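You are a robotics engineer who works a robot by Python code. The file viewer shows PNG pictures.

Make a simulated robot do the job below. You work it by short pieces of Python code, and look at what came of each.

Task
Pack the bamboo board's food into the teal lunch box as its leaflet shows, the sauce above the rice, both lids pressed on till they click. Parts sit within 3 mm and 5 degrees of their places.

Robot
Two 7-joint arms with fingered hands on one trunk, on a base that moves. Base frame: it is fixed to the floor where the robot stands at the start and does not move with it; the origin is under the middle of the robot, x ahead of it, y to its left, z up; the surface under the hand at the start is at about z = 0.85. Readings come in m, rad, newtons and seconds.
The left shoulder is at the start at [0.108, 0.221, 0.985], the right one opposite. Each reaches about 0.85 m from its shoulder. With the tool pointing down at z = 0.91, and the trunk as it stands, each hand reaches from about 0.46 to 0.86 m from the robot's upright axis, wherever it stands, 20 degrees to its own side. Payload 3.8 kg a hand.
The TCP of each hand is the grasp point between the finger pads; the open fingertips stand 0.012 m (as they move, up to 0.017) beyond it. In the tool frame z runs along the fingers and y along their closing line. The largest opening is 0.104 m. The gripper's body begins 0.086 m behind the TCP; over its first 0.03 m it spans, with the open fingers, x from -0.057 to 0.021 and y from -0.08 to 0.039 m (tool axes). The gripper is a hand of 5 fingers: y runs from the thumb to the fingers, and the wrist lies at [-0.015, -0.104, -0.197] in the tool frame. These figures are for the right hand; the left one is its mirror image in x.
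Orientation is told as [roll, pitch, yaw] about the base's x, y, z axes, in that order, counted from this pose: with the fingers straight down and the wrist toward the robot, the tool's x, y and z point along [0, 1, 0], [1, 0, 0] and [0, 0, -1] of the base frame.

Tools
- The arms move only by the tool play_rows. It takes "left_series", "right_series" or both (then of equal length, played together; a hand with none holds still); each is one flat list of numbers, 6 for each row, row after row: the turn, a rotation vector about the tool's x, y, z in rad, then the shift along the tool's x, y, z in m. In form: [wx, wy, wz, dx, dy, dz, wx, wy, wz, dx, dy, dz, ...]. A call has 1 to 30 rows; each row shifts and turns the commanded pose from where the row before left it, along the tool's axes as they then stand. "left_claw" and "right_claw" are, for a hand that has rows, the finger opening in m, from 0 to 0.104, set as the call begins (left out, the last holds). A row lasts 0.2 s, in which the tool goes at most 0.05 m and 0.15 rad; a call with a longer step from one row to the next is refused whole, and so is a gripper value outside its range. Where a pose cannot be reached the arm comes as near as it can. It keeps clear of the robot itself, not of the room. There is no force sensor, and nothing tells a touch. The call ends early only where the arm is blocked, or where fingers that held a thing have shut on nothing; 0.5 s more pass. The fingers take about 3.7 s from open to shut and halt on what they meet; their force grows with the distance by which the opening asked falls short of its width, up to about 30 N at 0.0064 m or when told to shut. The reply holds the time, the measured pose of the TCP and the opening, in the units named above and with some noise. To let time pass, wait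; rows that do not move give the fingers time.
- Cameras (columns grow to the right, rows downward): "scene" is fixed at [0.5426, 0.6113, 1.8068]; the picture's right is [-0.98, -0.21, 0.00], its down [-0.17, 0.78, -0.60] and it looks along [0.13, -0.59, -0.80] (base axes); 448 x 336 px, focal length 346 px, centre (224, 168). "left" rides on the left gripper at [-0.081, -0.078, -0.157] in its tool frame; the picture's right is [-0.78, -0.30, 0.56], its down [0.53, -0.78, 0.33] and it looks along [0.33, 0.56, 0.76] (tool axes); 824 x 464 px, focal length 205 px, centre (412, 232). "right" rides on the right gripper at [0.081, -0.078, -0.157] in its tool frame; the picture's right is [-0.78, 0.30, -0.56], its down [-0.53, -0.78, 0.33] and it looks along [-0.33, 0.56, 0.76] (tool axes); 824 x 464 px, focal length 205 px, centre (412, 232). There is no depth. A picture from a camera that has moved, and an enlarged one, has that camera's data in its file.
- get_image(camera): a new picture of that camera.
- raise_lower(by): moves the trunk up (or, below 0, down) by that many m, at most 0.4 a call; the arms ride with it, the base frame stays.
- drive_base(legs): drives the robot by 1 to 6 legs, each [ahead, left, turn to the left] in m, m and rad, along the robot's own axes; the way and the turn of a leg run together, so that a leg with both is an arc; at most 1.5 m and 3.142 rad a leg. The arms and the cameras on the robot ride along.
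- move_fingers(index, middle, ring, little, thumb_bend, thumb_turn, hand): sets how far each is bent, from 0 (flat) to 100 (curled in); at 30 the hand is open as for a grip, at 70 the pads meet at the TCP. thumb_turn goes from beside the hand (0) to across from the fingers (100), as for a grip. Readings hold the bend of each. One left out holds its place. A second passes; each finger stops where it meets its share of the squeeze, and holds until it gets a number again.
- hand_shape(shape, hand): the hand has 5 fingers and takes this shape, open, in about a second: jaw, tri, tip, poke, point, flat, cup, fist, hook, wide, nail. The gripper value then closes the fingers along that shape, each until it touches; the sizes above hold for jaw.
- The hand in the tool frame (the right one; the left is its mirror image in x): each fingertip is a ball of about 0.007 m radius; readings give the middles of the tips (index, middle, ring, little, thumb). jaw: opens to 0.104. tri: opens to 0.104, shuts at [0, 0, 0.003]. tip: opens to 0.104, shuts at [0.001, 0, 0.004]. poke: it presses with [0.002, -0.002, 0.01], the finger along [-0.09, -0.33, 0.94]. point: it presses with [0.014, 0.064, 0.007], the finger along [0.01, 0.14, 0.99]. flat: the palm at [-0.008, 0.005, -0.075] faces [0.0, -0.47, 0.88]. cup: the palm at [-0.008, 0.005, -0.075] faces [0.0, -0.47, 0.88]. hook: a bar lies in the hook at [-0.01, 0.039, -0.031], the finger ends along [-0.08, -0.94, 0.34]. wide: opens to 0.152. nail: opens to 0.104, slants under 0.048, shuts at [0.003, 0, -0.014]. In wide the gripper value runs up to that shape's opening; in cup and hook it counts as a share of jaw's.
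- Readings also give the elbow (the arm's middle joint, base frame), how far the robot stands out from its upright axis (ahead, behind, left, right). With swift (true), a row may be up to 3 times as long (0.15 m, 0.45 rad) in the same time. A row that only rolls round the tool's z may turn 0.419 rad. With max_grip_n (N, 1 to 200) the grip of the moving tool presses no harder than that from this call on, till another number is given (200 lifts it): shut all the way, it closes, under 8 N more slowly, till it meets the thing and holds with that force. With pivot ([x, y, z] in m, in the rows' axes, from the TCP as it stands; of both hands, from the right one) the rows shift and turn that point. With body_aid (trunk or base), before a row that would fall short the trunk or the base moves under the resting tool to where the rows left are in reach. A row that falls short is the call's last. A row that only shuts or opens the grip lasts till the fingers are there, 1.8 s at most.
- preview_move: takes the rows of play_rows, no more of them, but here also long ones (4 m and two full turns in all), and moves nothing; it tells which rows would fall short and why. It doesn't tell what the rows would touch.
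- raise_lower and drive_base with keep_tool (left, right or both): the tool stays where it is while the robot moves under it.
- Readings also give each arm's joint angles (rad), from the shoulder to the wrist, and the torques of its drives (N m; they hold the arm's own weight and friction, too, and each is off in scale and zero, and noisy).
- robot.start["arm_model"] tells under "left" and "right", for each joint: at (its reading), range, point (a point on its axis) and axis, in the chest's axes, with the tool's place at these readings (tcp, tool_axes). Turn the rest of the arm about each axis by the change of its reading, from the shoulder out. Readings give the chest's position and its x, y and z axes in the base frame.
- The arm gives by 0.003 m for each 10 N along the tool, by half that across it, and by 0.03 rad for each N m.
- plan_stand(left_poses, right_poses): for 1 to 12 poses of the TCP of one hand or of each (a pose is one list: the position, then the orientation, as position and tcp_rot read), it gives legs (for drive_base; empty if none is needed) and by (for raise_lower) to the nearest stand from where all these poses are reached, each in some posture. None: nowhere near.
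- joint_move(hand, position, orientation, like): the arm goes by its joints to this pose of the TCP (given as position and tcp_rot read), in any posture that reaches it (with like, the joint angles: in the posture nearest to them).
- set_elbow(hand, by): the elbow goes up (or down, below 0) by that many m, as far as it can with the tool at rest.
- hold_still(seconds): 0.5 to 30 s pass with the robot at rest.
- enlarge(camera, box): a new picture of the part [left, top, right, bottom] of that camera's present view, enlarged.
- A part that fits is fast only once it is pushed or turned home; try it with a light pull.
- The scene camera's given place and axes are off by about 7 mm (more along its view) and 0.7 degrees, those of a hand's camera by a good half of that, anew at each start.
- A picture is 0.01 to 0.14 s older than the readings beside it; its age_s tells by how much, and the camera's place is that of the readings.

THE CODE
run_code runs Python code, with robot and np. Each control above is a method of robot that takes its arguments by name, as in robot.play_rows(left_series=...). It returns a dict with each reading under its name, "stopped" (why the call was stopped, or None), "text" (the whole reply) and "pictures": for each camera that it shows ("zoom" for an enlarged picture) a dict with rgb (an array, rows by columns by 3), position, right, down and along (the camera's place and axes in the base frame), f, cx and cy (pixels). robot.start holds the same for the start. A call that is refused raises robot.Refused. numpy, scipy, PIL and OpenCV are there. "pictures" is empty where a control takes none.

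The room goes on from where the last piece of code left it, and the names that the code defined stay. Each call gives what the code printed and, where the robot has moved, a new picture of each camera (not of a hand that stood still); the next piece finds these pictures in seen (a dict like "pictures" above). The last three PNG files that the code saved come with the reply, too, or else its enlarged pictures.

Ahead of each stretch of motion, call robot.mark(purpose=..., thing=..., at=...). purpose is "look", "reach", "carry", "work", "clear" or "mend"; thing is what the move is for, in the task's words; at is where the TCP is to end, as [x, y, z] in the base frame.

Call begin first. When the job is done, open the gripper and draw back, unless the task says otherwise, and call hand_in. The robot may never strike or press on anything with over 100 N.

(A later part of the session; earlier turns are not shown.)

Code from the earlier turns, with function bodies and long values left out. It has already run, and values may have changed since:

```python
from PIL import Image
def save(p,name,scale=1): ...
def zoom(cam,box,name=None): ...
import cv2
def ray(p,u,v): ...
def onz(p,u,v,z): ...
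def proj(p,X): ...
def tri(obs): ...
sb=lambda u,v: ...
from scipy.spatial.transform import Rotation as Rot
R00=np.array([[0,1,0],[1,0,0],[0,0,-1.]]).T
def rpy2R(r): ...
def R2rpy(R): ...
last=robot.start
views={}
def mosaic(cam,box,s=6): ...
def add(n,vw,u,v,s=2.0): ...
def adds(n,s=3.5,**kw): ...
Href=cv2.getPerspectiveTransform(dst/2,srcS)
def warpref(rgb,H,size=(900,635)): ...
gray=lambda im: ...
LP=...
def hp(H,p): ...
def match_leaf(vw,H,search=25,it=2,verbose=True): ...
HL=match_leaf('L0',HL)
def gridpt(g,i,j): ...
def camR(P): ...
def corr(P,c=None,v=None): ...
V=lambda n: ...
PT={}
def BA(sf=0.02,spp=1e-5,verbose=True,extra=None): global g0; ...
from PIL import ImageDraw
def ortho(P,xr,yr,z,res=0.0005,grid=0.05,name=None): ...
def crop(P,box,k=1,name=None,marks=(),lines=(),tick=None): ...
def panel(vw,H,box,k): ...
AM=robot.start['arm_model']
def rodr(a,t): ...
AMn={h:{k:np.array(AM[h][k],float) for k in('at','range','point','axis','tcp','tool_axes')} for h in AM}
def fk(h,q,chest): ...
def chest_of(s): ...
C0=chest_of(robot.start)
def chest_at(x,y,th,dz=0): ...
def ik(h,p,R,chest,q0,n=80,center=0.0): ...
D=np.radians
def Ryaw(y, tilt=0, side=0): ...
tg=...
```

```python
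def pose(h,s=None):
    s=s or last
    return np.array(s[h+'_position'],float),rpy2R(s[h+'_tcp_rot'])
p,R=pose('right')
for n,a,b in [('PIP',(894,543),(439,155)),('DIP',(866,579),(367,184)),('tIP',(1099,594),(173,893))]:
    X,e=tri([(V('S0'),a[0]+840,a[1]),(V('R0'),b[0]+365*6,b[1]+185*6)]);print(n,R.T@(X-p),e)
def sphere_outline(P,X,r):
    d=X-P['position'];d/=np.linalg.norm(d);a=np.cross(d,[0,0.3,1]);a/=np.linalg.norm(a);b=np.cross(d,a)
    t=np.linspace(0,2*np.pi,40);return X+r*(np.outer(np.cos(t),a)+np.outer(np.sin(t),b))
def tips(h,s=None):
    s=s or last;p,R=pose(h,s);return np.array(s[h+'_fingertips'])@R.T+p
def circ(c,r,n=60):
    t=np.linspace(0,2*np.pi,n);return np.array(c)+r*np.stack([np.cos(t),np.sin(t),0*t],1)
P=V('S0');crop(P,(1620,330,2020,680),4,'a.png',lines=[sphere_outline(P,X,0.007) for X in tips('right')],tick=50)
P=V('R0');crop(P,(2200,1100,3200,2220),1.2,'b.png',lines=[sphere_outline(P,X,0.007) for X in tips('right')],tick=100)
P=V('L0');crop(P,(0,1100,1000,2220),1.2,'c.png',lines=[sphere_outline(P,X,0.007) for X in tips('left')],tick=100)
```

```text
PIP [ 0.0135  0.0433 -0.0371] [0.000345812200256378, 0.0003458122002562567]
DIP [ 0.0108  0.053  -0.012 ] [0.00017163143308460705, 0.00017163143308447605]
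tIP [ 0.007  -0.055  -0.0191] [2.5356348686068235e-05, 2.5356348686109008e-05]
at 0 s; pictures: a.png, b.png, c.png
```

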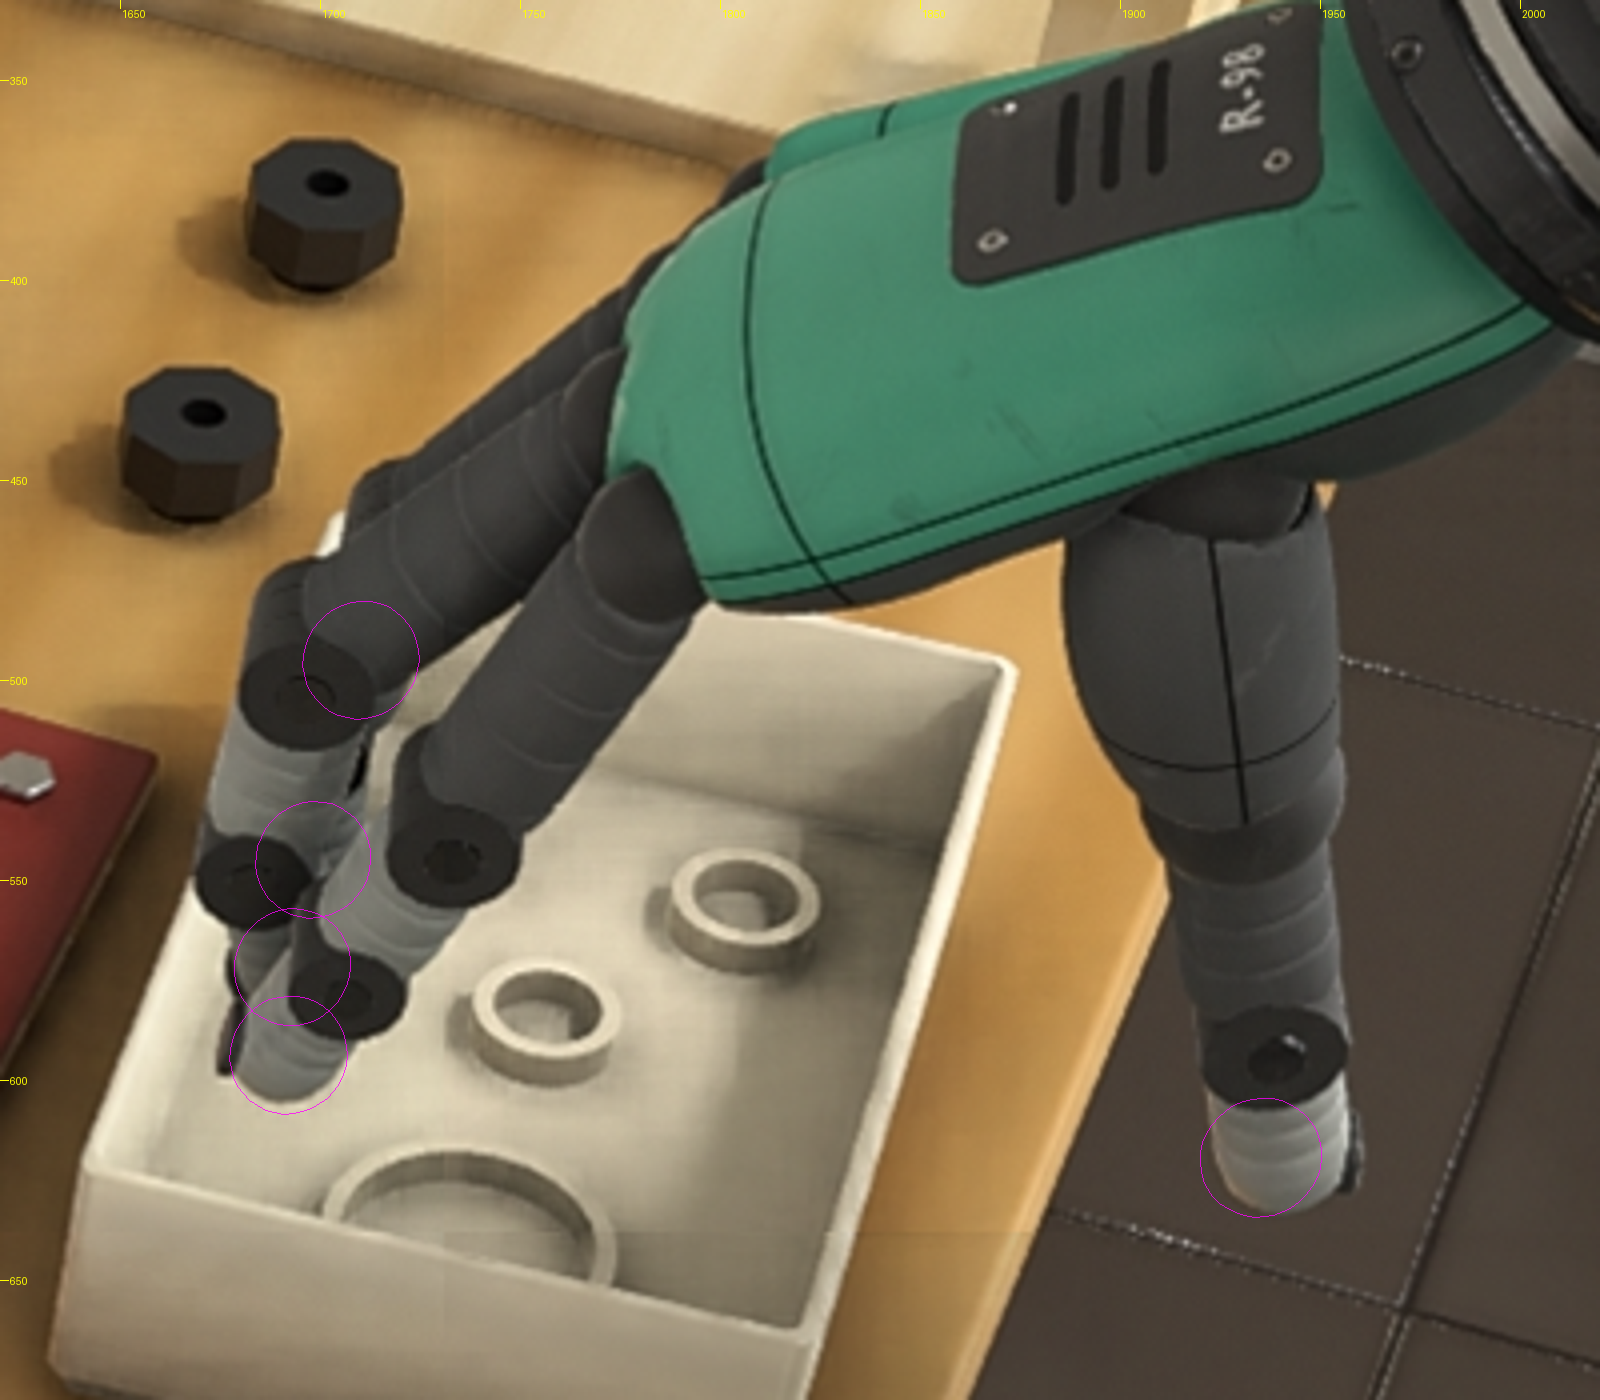

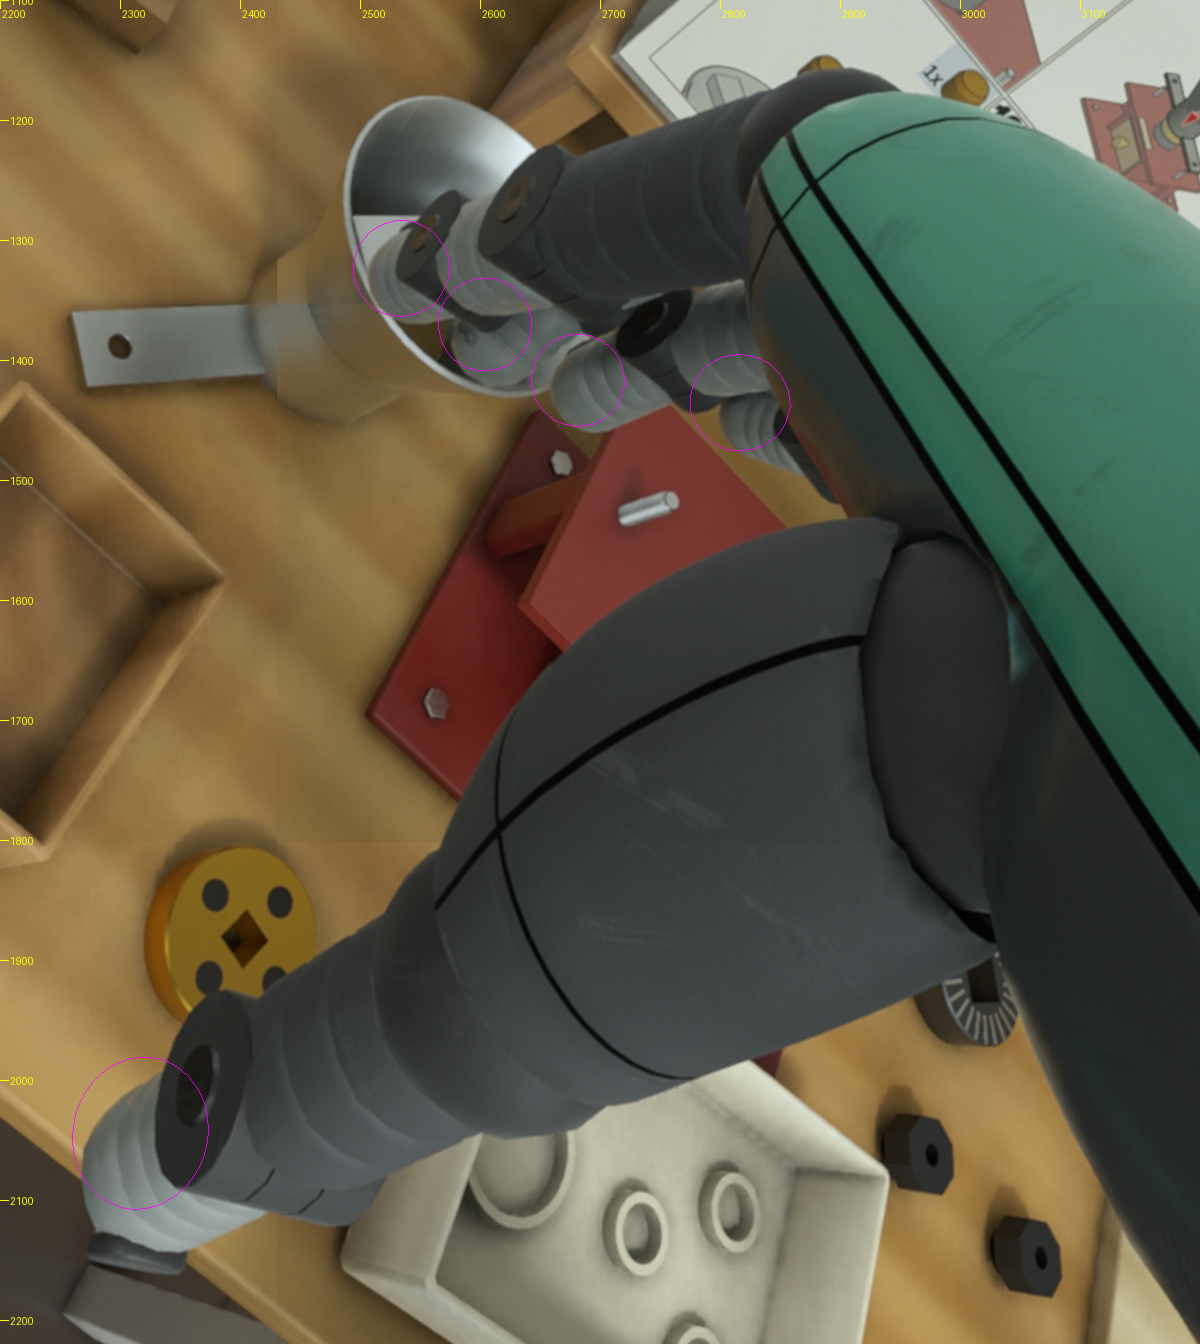

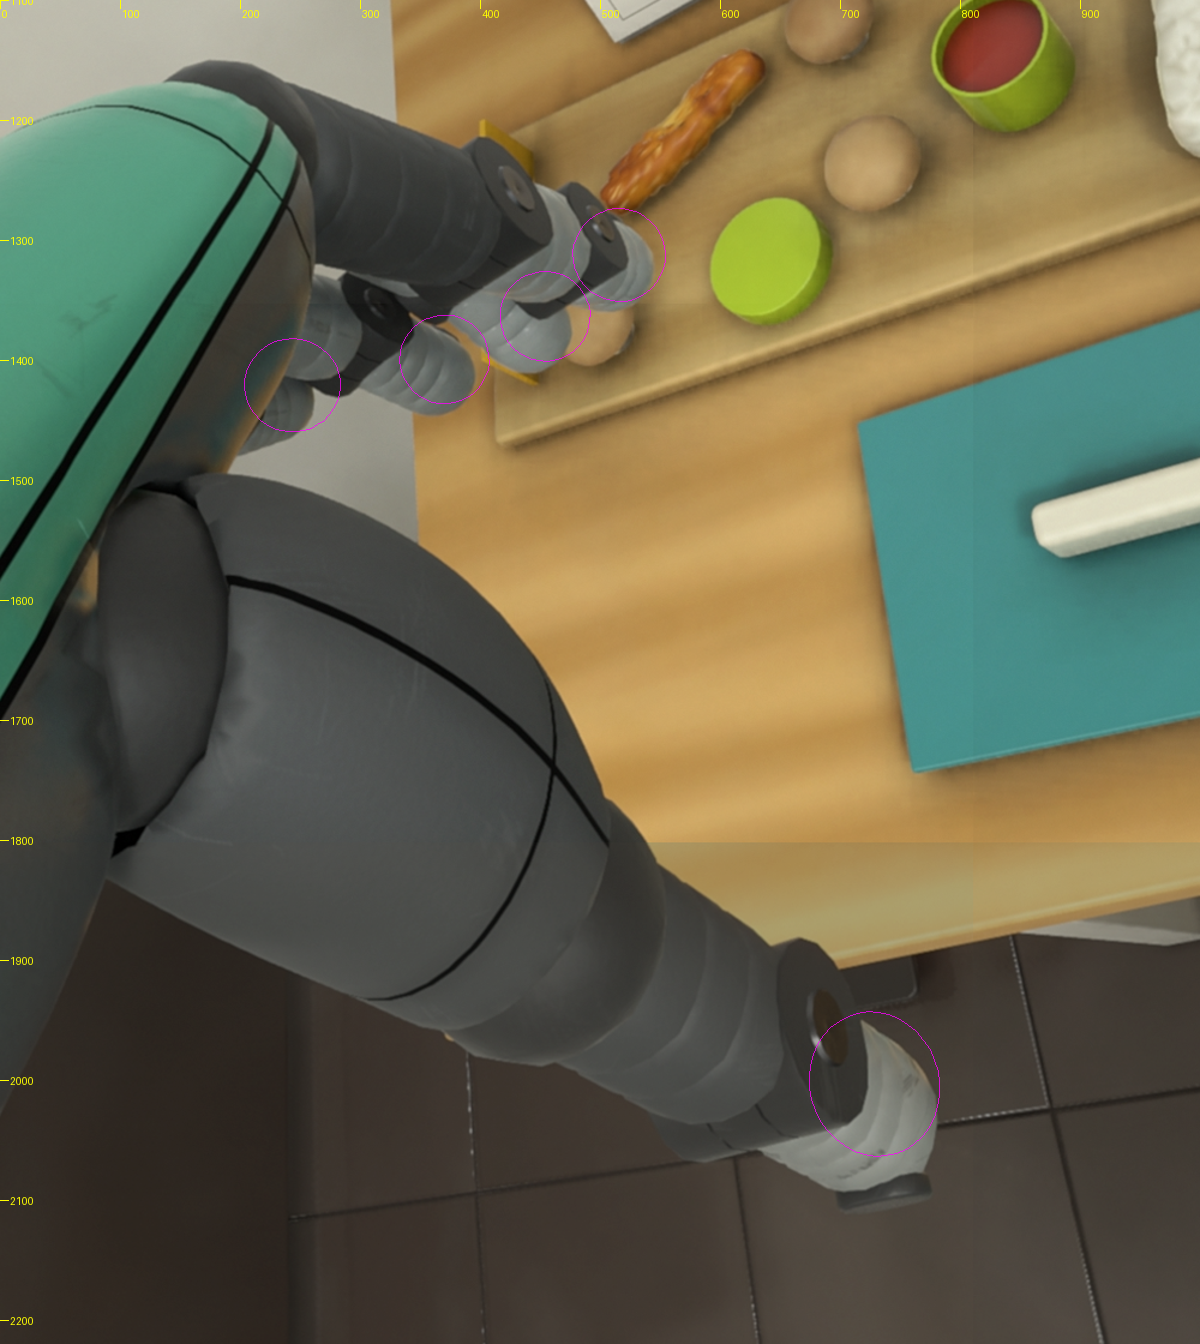

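```python
def P6(p,y): return list(p)+list(R2rpy(Ryaw(y)))
r=robot.plan_stand(left_poses=[P6(*tg[k]) for k in('div','divU','box','boxU','boxR','rice','sC','sA','sB')]);print(r['text'])
tgR={'tray':((0.47,-0.51,0.875),-8),'trayU':((0.47,-0.51,0.97),-8),'trayB':((0.597,-0.005,0.92),-12),'trayBU':((0.597,-0.005,0.97),-12),'sC':((0.78,0,0.865),62),'rice':((0.77,0.11,0.875),64),'boxR':((0.585,-0.06,0.86),78),'sB':((0.84,0.07,0.865),-17),'sA':((0.88,0.3,0.865),13)}
r=robot.plan_stand(left_poses=[P6(*tg[k]) for k in('div','divU','box','boxU','boxR','rice','sC','sA','sB')],right_poses=[P6(*tgR[k]) for k in('tray','trayU','trayB')]);print(r['text'])
for st in [(0.17,0.15,-15,0),(0.2,0.1,-12,0),(0.2,0.15,-12,0),(0.2,0.15,-12,0.1),(0.18,0.18,-20,0),(0.2,0.2,-12,0),(0.2,0.2,-12,0.1),(0.22,0.12,-12,0.1)]:
    ch=chest_at(st[0],st[1],D(st[2]),st[3])
    print(st,'edge dist',0.48-(st[0]*np.cos(D(12))-st[1]*np.sin(D(12))))
    for h,T in(('left',tg),('right',tgR)):
        out=[]
        for k,(p,y) in T.items():
            q,e,mg,Ps=ik(h,np.array(p),Ryaw(y),ch,AMn[h]['at'],center=0.2)
            out.append('%s:%s'%(k,'X%.3f'%e if e>0.001 else '%.2f/%.2f'%(mg,Ps[3][2])))
        print('  ',h,' '.join(out))
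```

```text
legs: [[0.375, 0.15, 0.0]]
by: 0.1
legs: [[0.3, 0.15, 0.0], [0.0, 0.0, -0.524]]
by: 0.1
(0.17, 0.15, -15, 0) edge dist 0.3449016614979169
   left div:0.08/1.01 divU:X0.003 box:0.56/0.96 boxU:0.61/1.01 boxR:0.66/0.96 rice:0.42/0.97 sC:0.44/0.98 sA:0.50/0.99 sB:0.61/0.99 m1:0.72/0.96 tray:0.37/1.05 trayU:0.50/1.09 lid:X0.007 lidB:0.34/1.13 lidU:0.31/1.14
   right tray:X0.075 trayU:X0.077 trayB:0.25/1.09 trayBU:0.34/1.11 sC:X0.218 rice:X0.083 boxR:X0.258 sB:0.42/1.06 sA:X0.074
(0.2, 0.1, -12, 0) edge dist 0.30516164893501474
   left div:0.07/1.01 divU:0.00/1.07 box:0.40/0.96 boxU:0.51/1.00 boxR:0.48/0.95 rice:0.42/0.97 sC:0.46/0.97 sA:0.52/0.98 sB:0.61/0.99 m1:0.72/0.96 tray:0.21/1.05 trayU:0.35/1.09 lid:X0.030 lidB:0.33/1.13 lidU:0.29/1.15
   right tray:X0.070 trayU:X0.060 trayB:0.18/1.11 trayBU:0.28/1.13 sC:X0.087 rice:X0.092 boxR:X0.186 sB:0.44/1.07 sA:X0.076
(0.2, 0.15, -12, 0) edge dist 0.3155572334759027
   left div:0.15/1.00 divU:0.01/1.04 box:0.52/0.96 boxU:0.63/1.01 boxR:0.63/0.96 rice:0.45/0.97 sC:0.47/0.97 sA:0.48/0.99 sB:0.60/1.00 m1:0.72/0.97 tray:0.35/1.06 trayU:0.48/1.10 lid:X0.019 lidB:0.35/1.14 lidU:0.31/1.15
   right tray:X0.092 trayU:X0.090 trayB:0.11/1.09 trayBU:0.21/1.11 sC:X0.170 rice:X0.113 boxR:X0.112 sB:0.59/1.07 sA:X0.040
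(0.2, 0.15, -12, 0.1) edge dist 0.3155572334759027
   left div:0.28/1.05 divU:0.18/1.09 box:0.47/1.00 boxU:0.50/1.05 boxR:0.60/0.99 rice:0.56/1.02 sC:0.58/1.02 sA:0.61/1.04 sB:0.68/1.03 m1:0.82/1.02 tray:0.25/1.10 trayU:0.31/1.15 lid:X0.030 lidB:0.37/1.19 lidU:0.39/1.22
   right tray:X0.080 trayU:X0.091 trayB:0.00/1.15 trayBU:0.04/1.17 sC:X0.105 rice:X0.098 boxR:X0.139 sB:0.58/1.12 sA:X0.038
(0.18, 0.18, -20, 0) edge dist 0.34135753621511167
   left div:0.16/1.00 divU:0.03/1.04 box:0.52/0.96 boxU:0.62/1.01 boxR:0.63/0.96 rice:0.46/0.97 sC:0.47/0.97 sA:0.45/0.99 sB:0.58/1.00 m1:0.73/0.97 tray:0.36/1.06 trayU:0.47/1.09 lid:X0.020 lidB:0.32/1.14 lidU:0.28/1.15
   right tray:X0.087 trayU:X0.090 trayB:0.26/1.08 trayBU:0.35/1.10 sC:X0.255 rice:X0.200 boxR:X0.157 sB:0.38/1.06 sA:X0.087
(0.2, 0.2, -12, 0) edge dist 0.32595281801679066
   left div:0.21/1.00 divU:0.09/1.04 box:0.66/0.97 boxU:0.65/1.02 boxR:0.57/0.97 rice:0.47/0.97 sC:0.48/0.98 sA:0.46/1.00 sB:0.60/1.01 m1:0.73/0.97 tray:0.51/1.07 trayU:0.52/1.10 lid:0.00/1.02 lidB:0.36/1.14 lidU:0.32/1.16
   right tray:X0.113 trayU:X0.122 trayB:0.07/1.06 trayBU:0.17/1.08 sC:X0.201 rice:X0.152 boxR:X0.136 sB:0.66/1.06 sA:0.02/1.03
(0.2, 0.2, -12, 0.1) edge dist 0.32595281801679066
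   left div:0.34/1.05 divU:0.24/1.08 box:0.62/1.01 boxU:0.65/1.06 boxR:0.60/1.00 rice:0.58/1.01 sC:0.51/1.03 sA:0.56/1.05 sB:0.67/1.04 m1:0.85/1.02 tray:0.42/1.11 trayU:0.47/1.15 lid:X0.009 lidB:0.42/1.19 lidU:0.40/1.21
   right tray:X0.105 trayU:X0.114 trayB:X0.011 trayBU:X0.001 sC:X0.145 rice:X0.106 boxR:X0.286 sB:0.72/1.12 sA:0.04/1.08
(0.22, 0.12, -12, 0.1) edge dist 0.28975693073669384
   left div:0.27/1.05 divU:0.17/1.09 box:0.34/1.00 boxU:0.37/1.05 boxR:0.46/0.99 rice:0.57/1.01 sC:0.60/1.01 sA:0.59/1.05 sB:0.66/1.03 m1:0.72/1.03 tray:0.12/1.10 trayU:0.18/1.15 lid:X0.054 lidB:0.24/1.20 lidU:0.28/1.22
   right tray:X0.073 trayU:X0.086 trayB:X0.004 trayBU:0.02/1.19 sC:X0.107 rice:X0.083 boxR:X0.076 sB:0.53/1.12 sA:X0.063
at 0 s; pictures: scene
```

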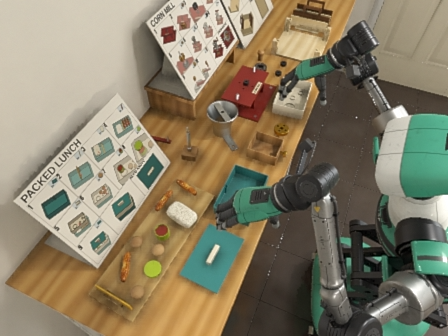

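```python
LOG=[]
def upd(r,h=None,show=True):
    global last
    last=r;LOG.append({k:v for k,v in r.items() if k not in('pictures',)})
    if r.get('stopped'): print('STOPPED:',r['stopped'])
    if show:
        for hh in ([h] if h else ['left','right']):
            print(hh,np.array(r[hh+'_position']),np.degrees(r[hh+'_tcp_rot']).round(2),'w',r[hh+'_gripper_width'],'bend',r[hh+'_bend'],'t',r['clock'])
    return r
robot.mark(purpose='reach',thing='divider',at=[0.872,0.392,0.885])
r=upd(robot.drive_base(legs=[[0.164,0.214,D(-15)]]));print(r['text'])
r=upd(robot.raise_lower(by=0.08));print(r['text'])
```

```text
left [0.7835 0.2821 1.138 ] [  0.06   0.06 -14.73] w 0.1037 bend [30.0, 30.0, 30.0, 30.0, 30.0, 97.0] t 2.7
right [ 0.5926 -0.092   1.1477] [  0.11  -0.06 -14.61] w 0.1037 bend [30.0, 30.0, 30.0, 30.0, 30.0, 97.0] t 2.7
clock: 2.7
left_position: [0.7835, 0.2821, 1.138]
left_tcp_rot: [0.001, 0.001, -0.257]
left_gripper_width: 0.1037
left_shape: jaw
left_bend: [30.0, 30.0, 30.0, 30.0, 30.0, 97.0]
left_fingertips: [[-0.0055, 0.0586, 0.0027], [0.0107, 0.0587, 0.0042], [0.028, 0.0602, 0.0], [0.0426, 0.0571, -0.0192], [0.0005, -0.0582, 0.0023]]
left_joint angles: [2.246, 0.738, -0.88, 1.518, 1.281, -2.011, 0.632]
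left_joint torques: [12.18, -2.59, 5.63, 0.26, -0.35, 0.65, -0.07]
left_elbow: [0.6016, 0.5024, 1.0752]
right_position: [0.5926, -0.092, 1.1477]
right_tcp_rot: [0.002, -0.001, -0.255]
right_gripper_width: 0.1037
right_shape: jaw
right_bend: [30.0, 30.0, 30.0, 30.0, 30.0, 97.0]
right_fingertips: [[0.0055, 0.0579, 0.0029], [-0.0109, 0.059, 0.0032], [-0.0277, 0.0585, 0.0002], [-0.0427, 0.0569, -0.0189], [-0.0005, -0.0581, 0.0027]]
right_joint angles: [2.492, 0.817, -1.077, 1.765, -1.538, 2.011, -2.199]
right_joint torques: [10.34, -2.58, 4.49, -2.56, -0.61, -0.45, -0.03]
right_elbow: [0.3593, -0.2739, 1.1147]
trunk travel left (down, up): [-0.087, 0.369]
robot x, y, heading: [0.1905, 0.1995, -0.254]
stands out: [0.63, 0.359, 0.48, 0.494]
chest position: [0.2575, 0.1811, 0.9978]
chest axes: [[0.9072, -0.2374, -0.3472], [0.2533, 0.9674, 0.0002], [0.3358, -0.0882, 0.9378]]
left [0.785  0.2818 1.2182] [  0.11   0.06 -14.61] w 0.1037 bend [30.0, 30.0, 30.0, 30.0, 30.0, 97.0] t 4.3
right [ 0.5938 -0.0925  1.2252] [  0.23   0.06 -14.55] w 0.1037 bend [30.0, 30.0, 30.0, 30.0, 30.0, 97.0] t 4.3
clock: 4.3
left_position: [0.785, 0.2818, 1.2182]
left_tcp_rot: [0.002, 0.001, -0.255]
left_gripper_width: 0.1037
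left_shape: jaw
left_bend: [30.0, 30.0, 30.0, 30.0, 30.0, 97.0]
left_fingertips: [[-0.0055, 0.0586, 0.0027], [0.0107, 0.0587, 0.0042], [0.028, 0.0602, 0.0], [0.0426, 0.0571, -0.0192], [0.0005, -0.0582, 0.0023]]
left_joint angles: [1.979, 0.649, -0.759, 1.45, 1.107, -2.007, 0.546]
left_joint torques: [13.53, -1.89, 5.83, 1.13, -0.22, 0.63, -0.13]
left_elbow: [0.5834, 0.4879, 1.1491]
right_position: [0.5938, -0.0925, 1.2252]
right_tcp_rot: [0.004, 0.001, -0.254]
right_gripper_width: 0.1037
right_shape: jaw
right_bend: [30.0, 30.0, 30.0, 30.0, 30.0, 97.0]
right_fingertips: [[0.0055, 0.0579, 0.0029], [-0.0109, 0.059, 0.0032], [-0.0277, 0.0585, 0.0002], [-0.0427, 0.0569, -0.0189], [-0.0005, -0.0581, 0.0027]]
right_joint angles: [2.203, 0.773, -0.99, 1.731, -1.677, 2.005, -2.255]
right_joint torques: [12.42, -2.14, 5.22, -2.46, -0.46, -0.38, -0.05]
right_elbow: [0.3487, -0.2625, 1.1879]
trunk travel left (down, up): [-0.167, 0.289]
robot x, y, heading: [0.1903, 0.1995, -0.254]
stands out: [0.631, 0.359, 0.461, 0.486]
chest position: [0.2191, 0.19, 1.0917]
chest axes: [[0.9443, -0.2472, -0.2174], [0.2532, 0.9674, 0.0], [0.2103, -0.0551, 0.9761]]
at 4 s; pictures: scene, right, left
```

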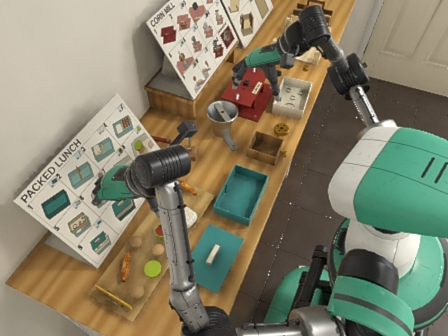

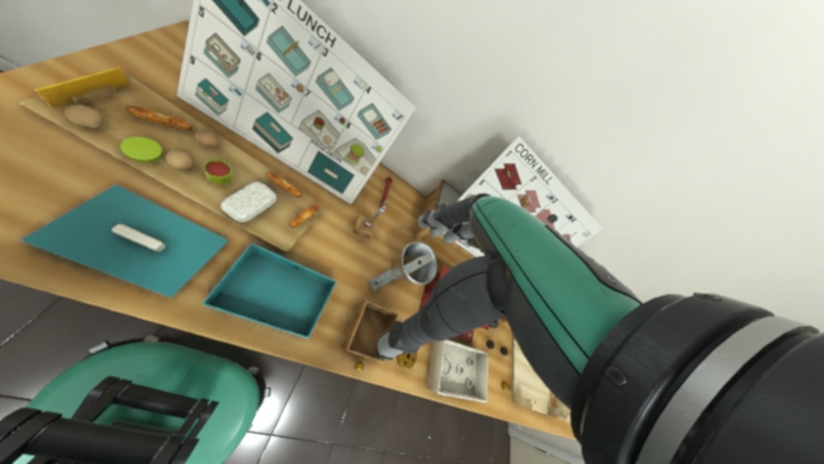

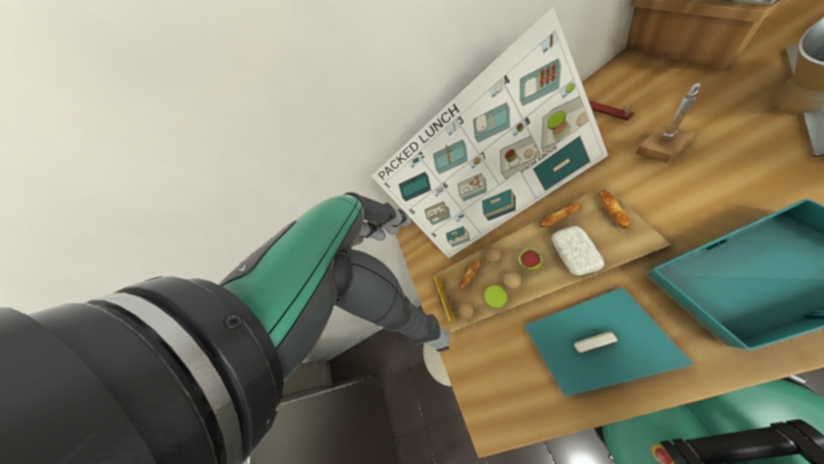

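```python
def take(name,cam,box,s=6):
    P=mosaic(cam,box,s);P['name']=name;views[name]=P;return P
def leaf3d():
    ids=[i for i in range(len(LP)) if 'lf%d'%i in PT];return ids,np.array([PT['lf%d'%i] for i in ids])
def autoleaf(vw,search=20):
    ids,X=leaf3d();P=V(vw);ok=(X-P['position'])@P['along']>0.03
    H,_=cv2.findHomography(np.float32([LP[i] for i in ids])[ok],proj(P,X)[ok].astype(np.float32))
    views[vw]['H']=match_leaf(vw,H,search)
take('L1','left',[360,0,824,464]);take('R1','right',[10,0,540,420]);take('S1','scene',[80,60,330,330])
autoleaf('L1');autoleaf('R1')
ch=chest_of(last);q0=last['left_joint angles']
for k,(p,y) in tg.items():
    q,e,mg,Ps=ik('left',np.array(p),Ryaw(y),ch,q0,center=0.2);print(k,round(e,4),round(mg,2),q,Ps[3])
for n,h in(('L0','left'),('L1','left'),('R0','right'),('R1','right')):
    p,R=pose(h,views[n]['state']);print(n,R.T@(views[n]['position']-p),R.T@views[n]['along'],R.T@views[n]['right'])
crop(V('L1'),(380,1050,1500,2050),1.5,'a.png',tick=100)
crop(V('L1'),(900,1100,2784,2450),0.9,'b.png',tick=100)
crop(V('R1'),(0,350,2000,2100),0.9,'c.png',tick=100)
```

```text
L1 leaflet pts 17 rms 0.11763913474942775
R1 leaflet pts 15 rms 0.28746071694363146
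div 0.0 0.25 [ 1.63    0.6972 -1.0886  0.5966  1.835  -1.76   -1.6462] [0.5868 0.4953 1.0585]
divU 0.0 0.15 [ 1.8046  0.663  -1.1655  0.5178  1.874  -1.8618 -1.6046] [0.5912 0.4848 1.0986]
box 0.0 0.74 [ 1.4556  0.4015 -1.2252  1.7698  1.4595 -1.2016 -0.2537] [0.5936 0.412  1.0011]
boxU 0.0 0.74 [ 1.6439  0.3866 -1.2013  1.7417  1.6166 -1.2685 -0.2064] [0.6042 0.4051 1.0531]
boxR 0.0 0.63 [ 1.4562  0.2289 -1.2807  1.6186  1.3914 -1.1558 -0.232 ] [0.5908 0.3612 0.9961]
rice 0.0 0.52 [ 1.5166  0.4497 -1.1211  1.1479  1.7941 -1.4832 -1.1304] [0.5976 0.4259 1.0216]
sC 0.0 0.38 [ 1.6162 -0.0235 -1.0773  0.5351  1.6771 -1.4908 -1.3091] [0.5841 0.289  1.0468]
sA 0.0 0.59 [ 1.5147  0.871  -1.2641  1.6048  0.7996 -1.4213  1.1969] [0.5619 0.5409 1.035 ]
sB 0.0 0.7 [ 1.5555  0.3976 -1.2998  1.3889  0.8118 -1.3046  0.9405] [0.5999 0.4086 1.026 ]
m1 0.0 0.84 [ 1.3742  0.7953 -0.9834  1.4675  1.2358 -1.164   0.0195] [0.5638 0.526  1.0087]
tray 0.0 0.5 [ 1.8133  0.3955 -1.4914  2.0089  1.0502 -1.3461  1.1333] [0.6056 0.4056 1.0923]
trayU 0.0 0.56 [ 1.9979  0.3876 -1.4526  1.9577  1.2569 -1.3648  1.0953] [0.5992 0.405  1.1449]
lid 0.0 0.08 [ 1.4847  1.0633 -1.3483  2.4336  0.8125 -1.5     1.3394] [0.5296 0.5865 1.0393]
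lidB 0.0 0.47 [ 2.1593  0.1789 -1.6806  1.8891  1.2676 -1.5363  1.7719] [0.5834 0.3471 1.1859]
lidU 0.0 0.46 [ 2.2408  0.1844 -1.641   1.8541  1.361  -1.5516  1.7187] [0.5742 0.351  1.2089]
L0 [-0.0805 -0.078  -0.1564] [0.3359 0.5549 0.7612] [-0.7757 -0.2955  0.5576]
L1 [-0.0806 -0.0782 -0.1549] [0.3329 0.5555 0.762 ] [-0.777  -0.2962  0.5553]
R0 [ 0.0816 -0.0763 -0.157 ] [-0.3327  0.556   0.7617] [-0.7762  0.2974 -0.556 ]
R1 [ 0.0834 -0.079  -0.1587] [-0.3357  0.5547  0.7613] [-0.7761  0.2951 -0.5573]
at 4 s; pictures: a.png, b.png, c.png
```

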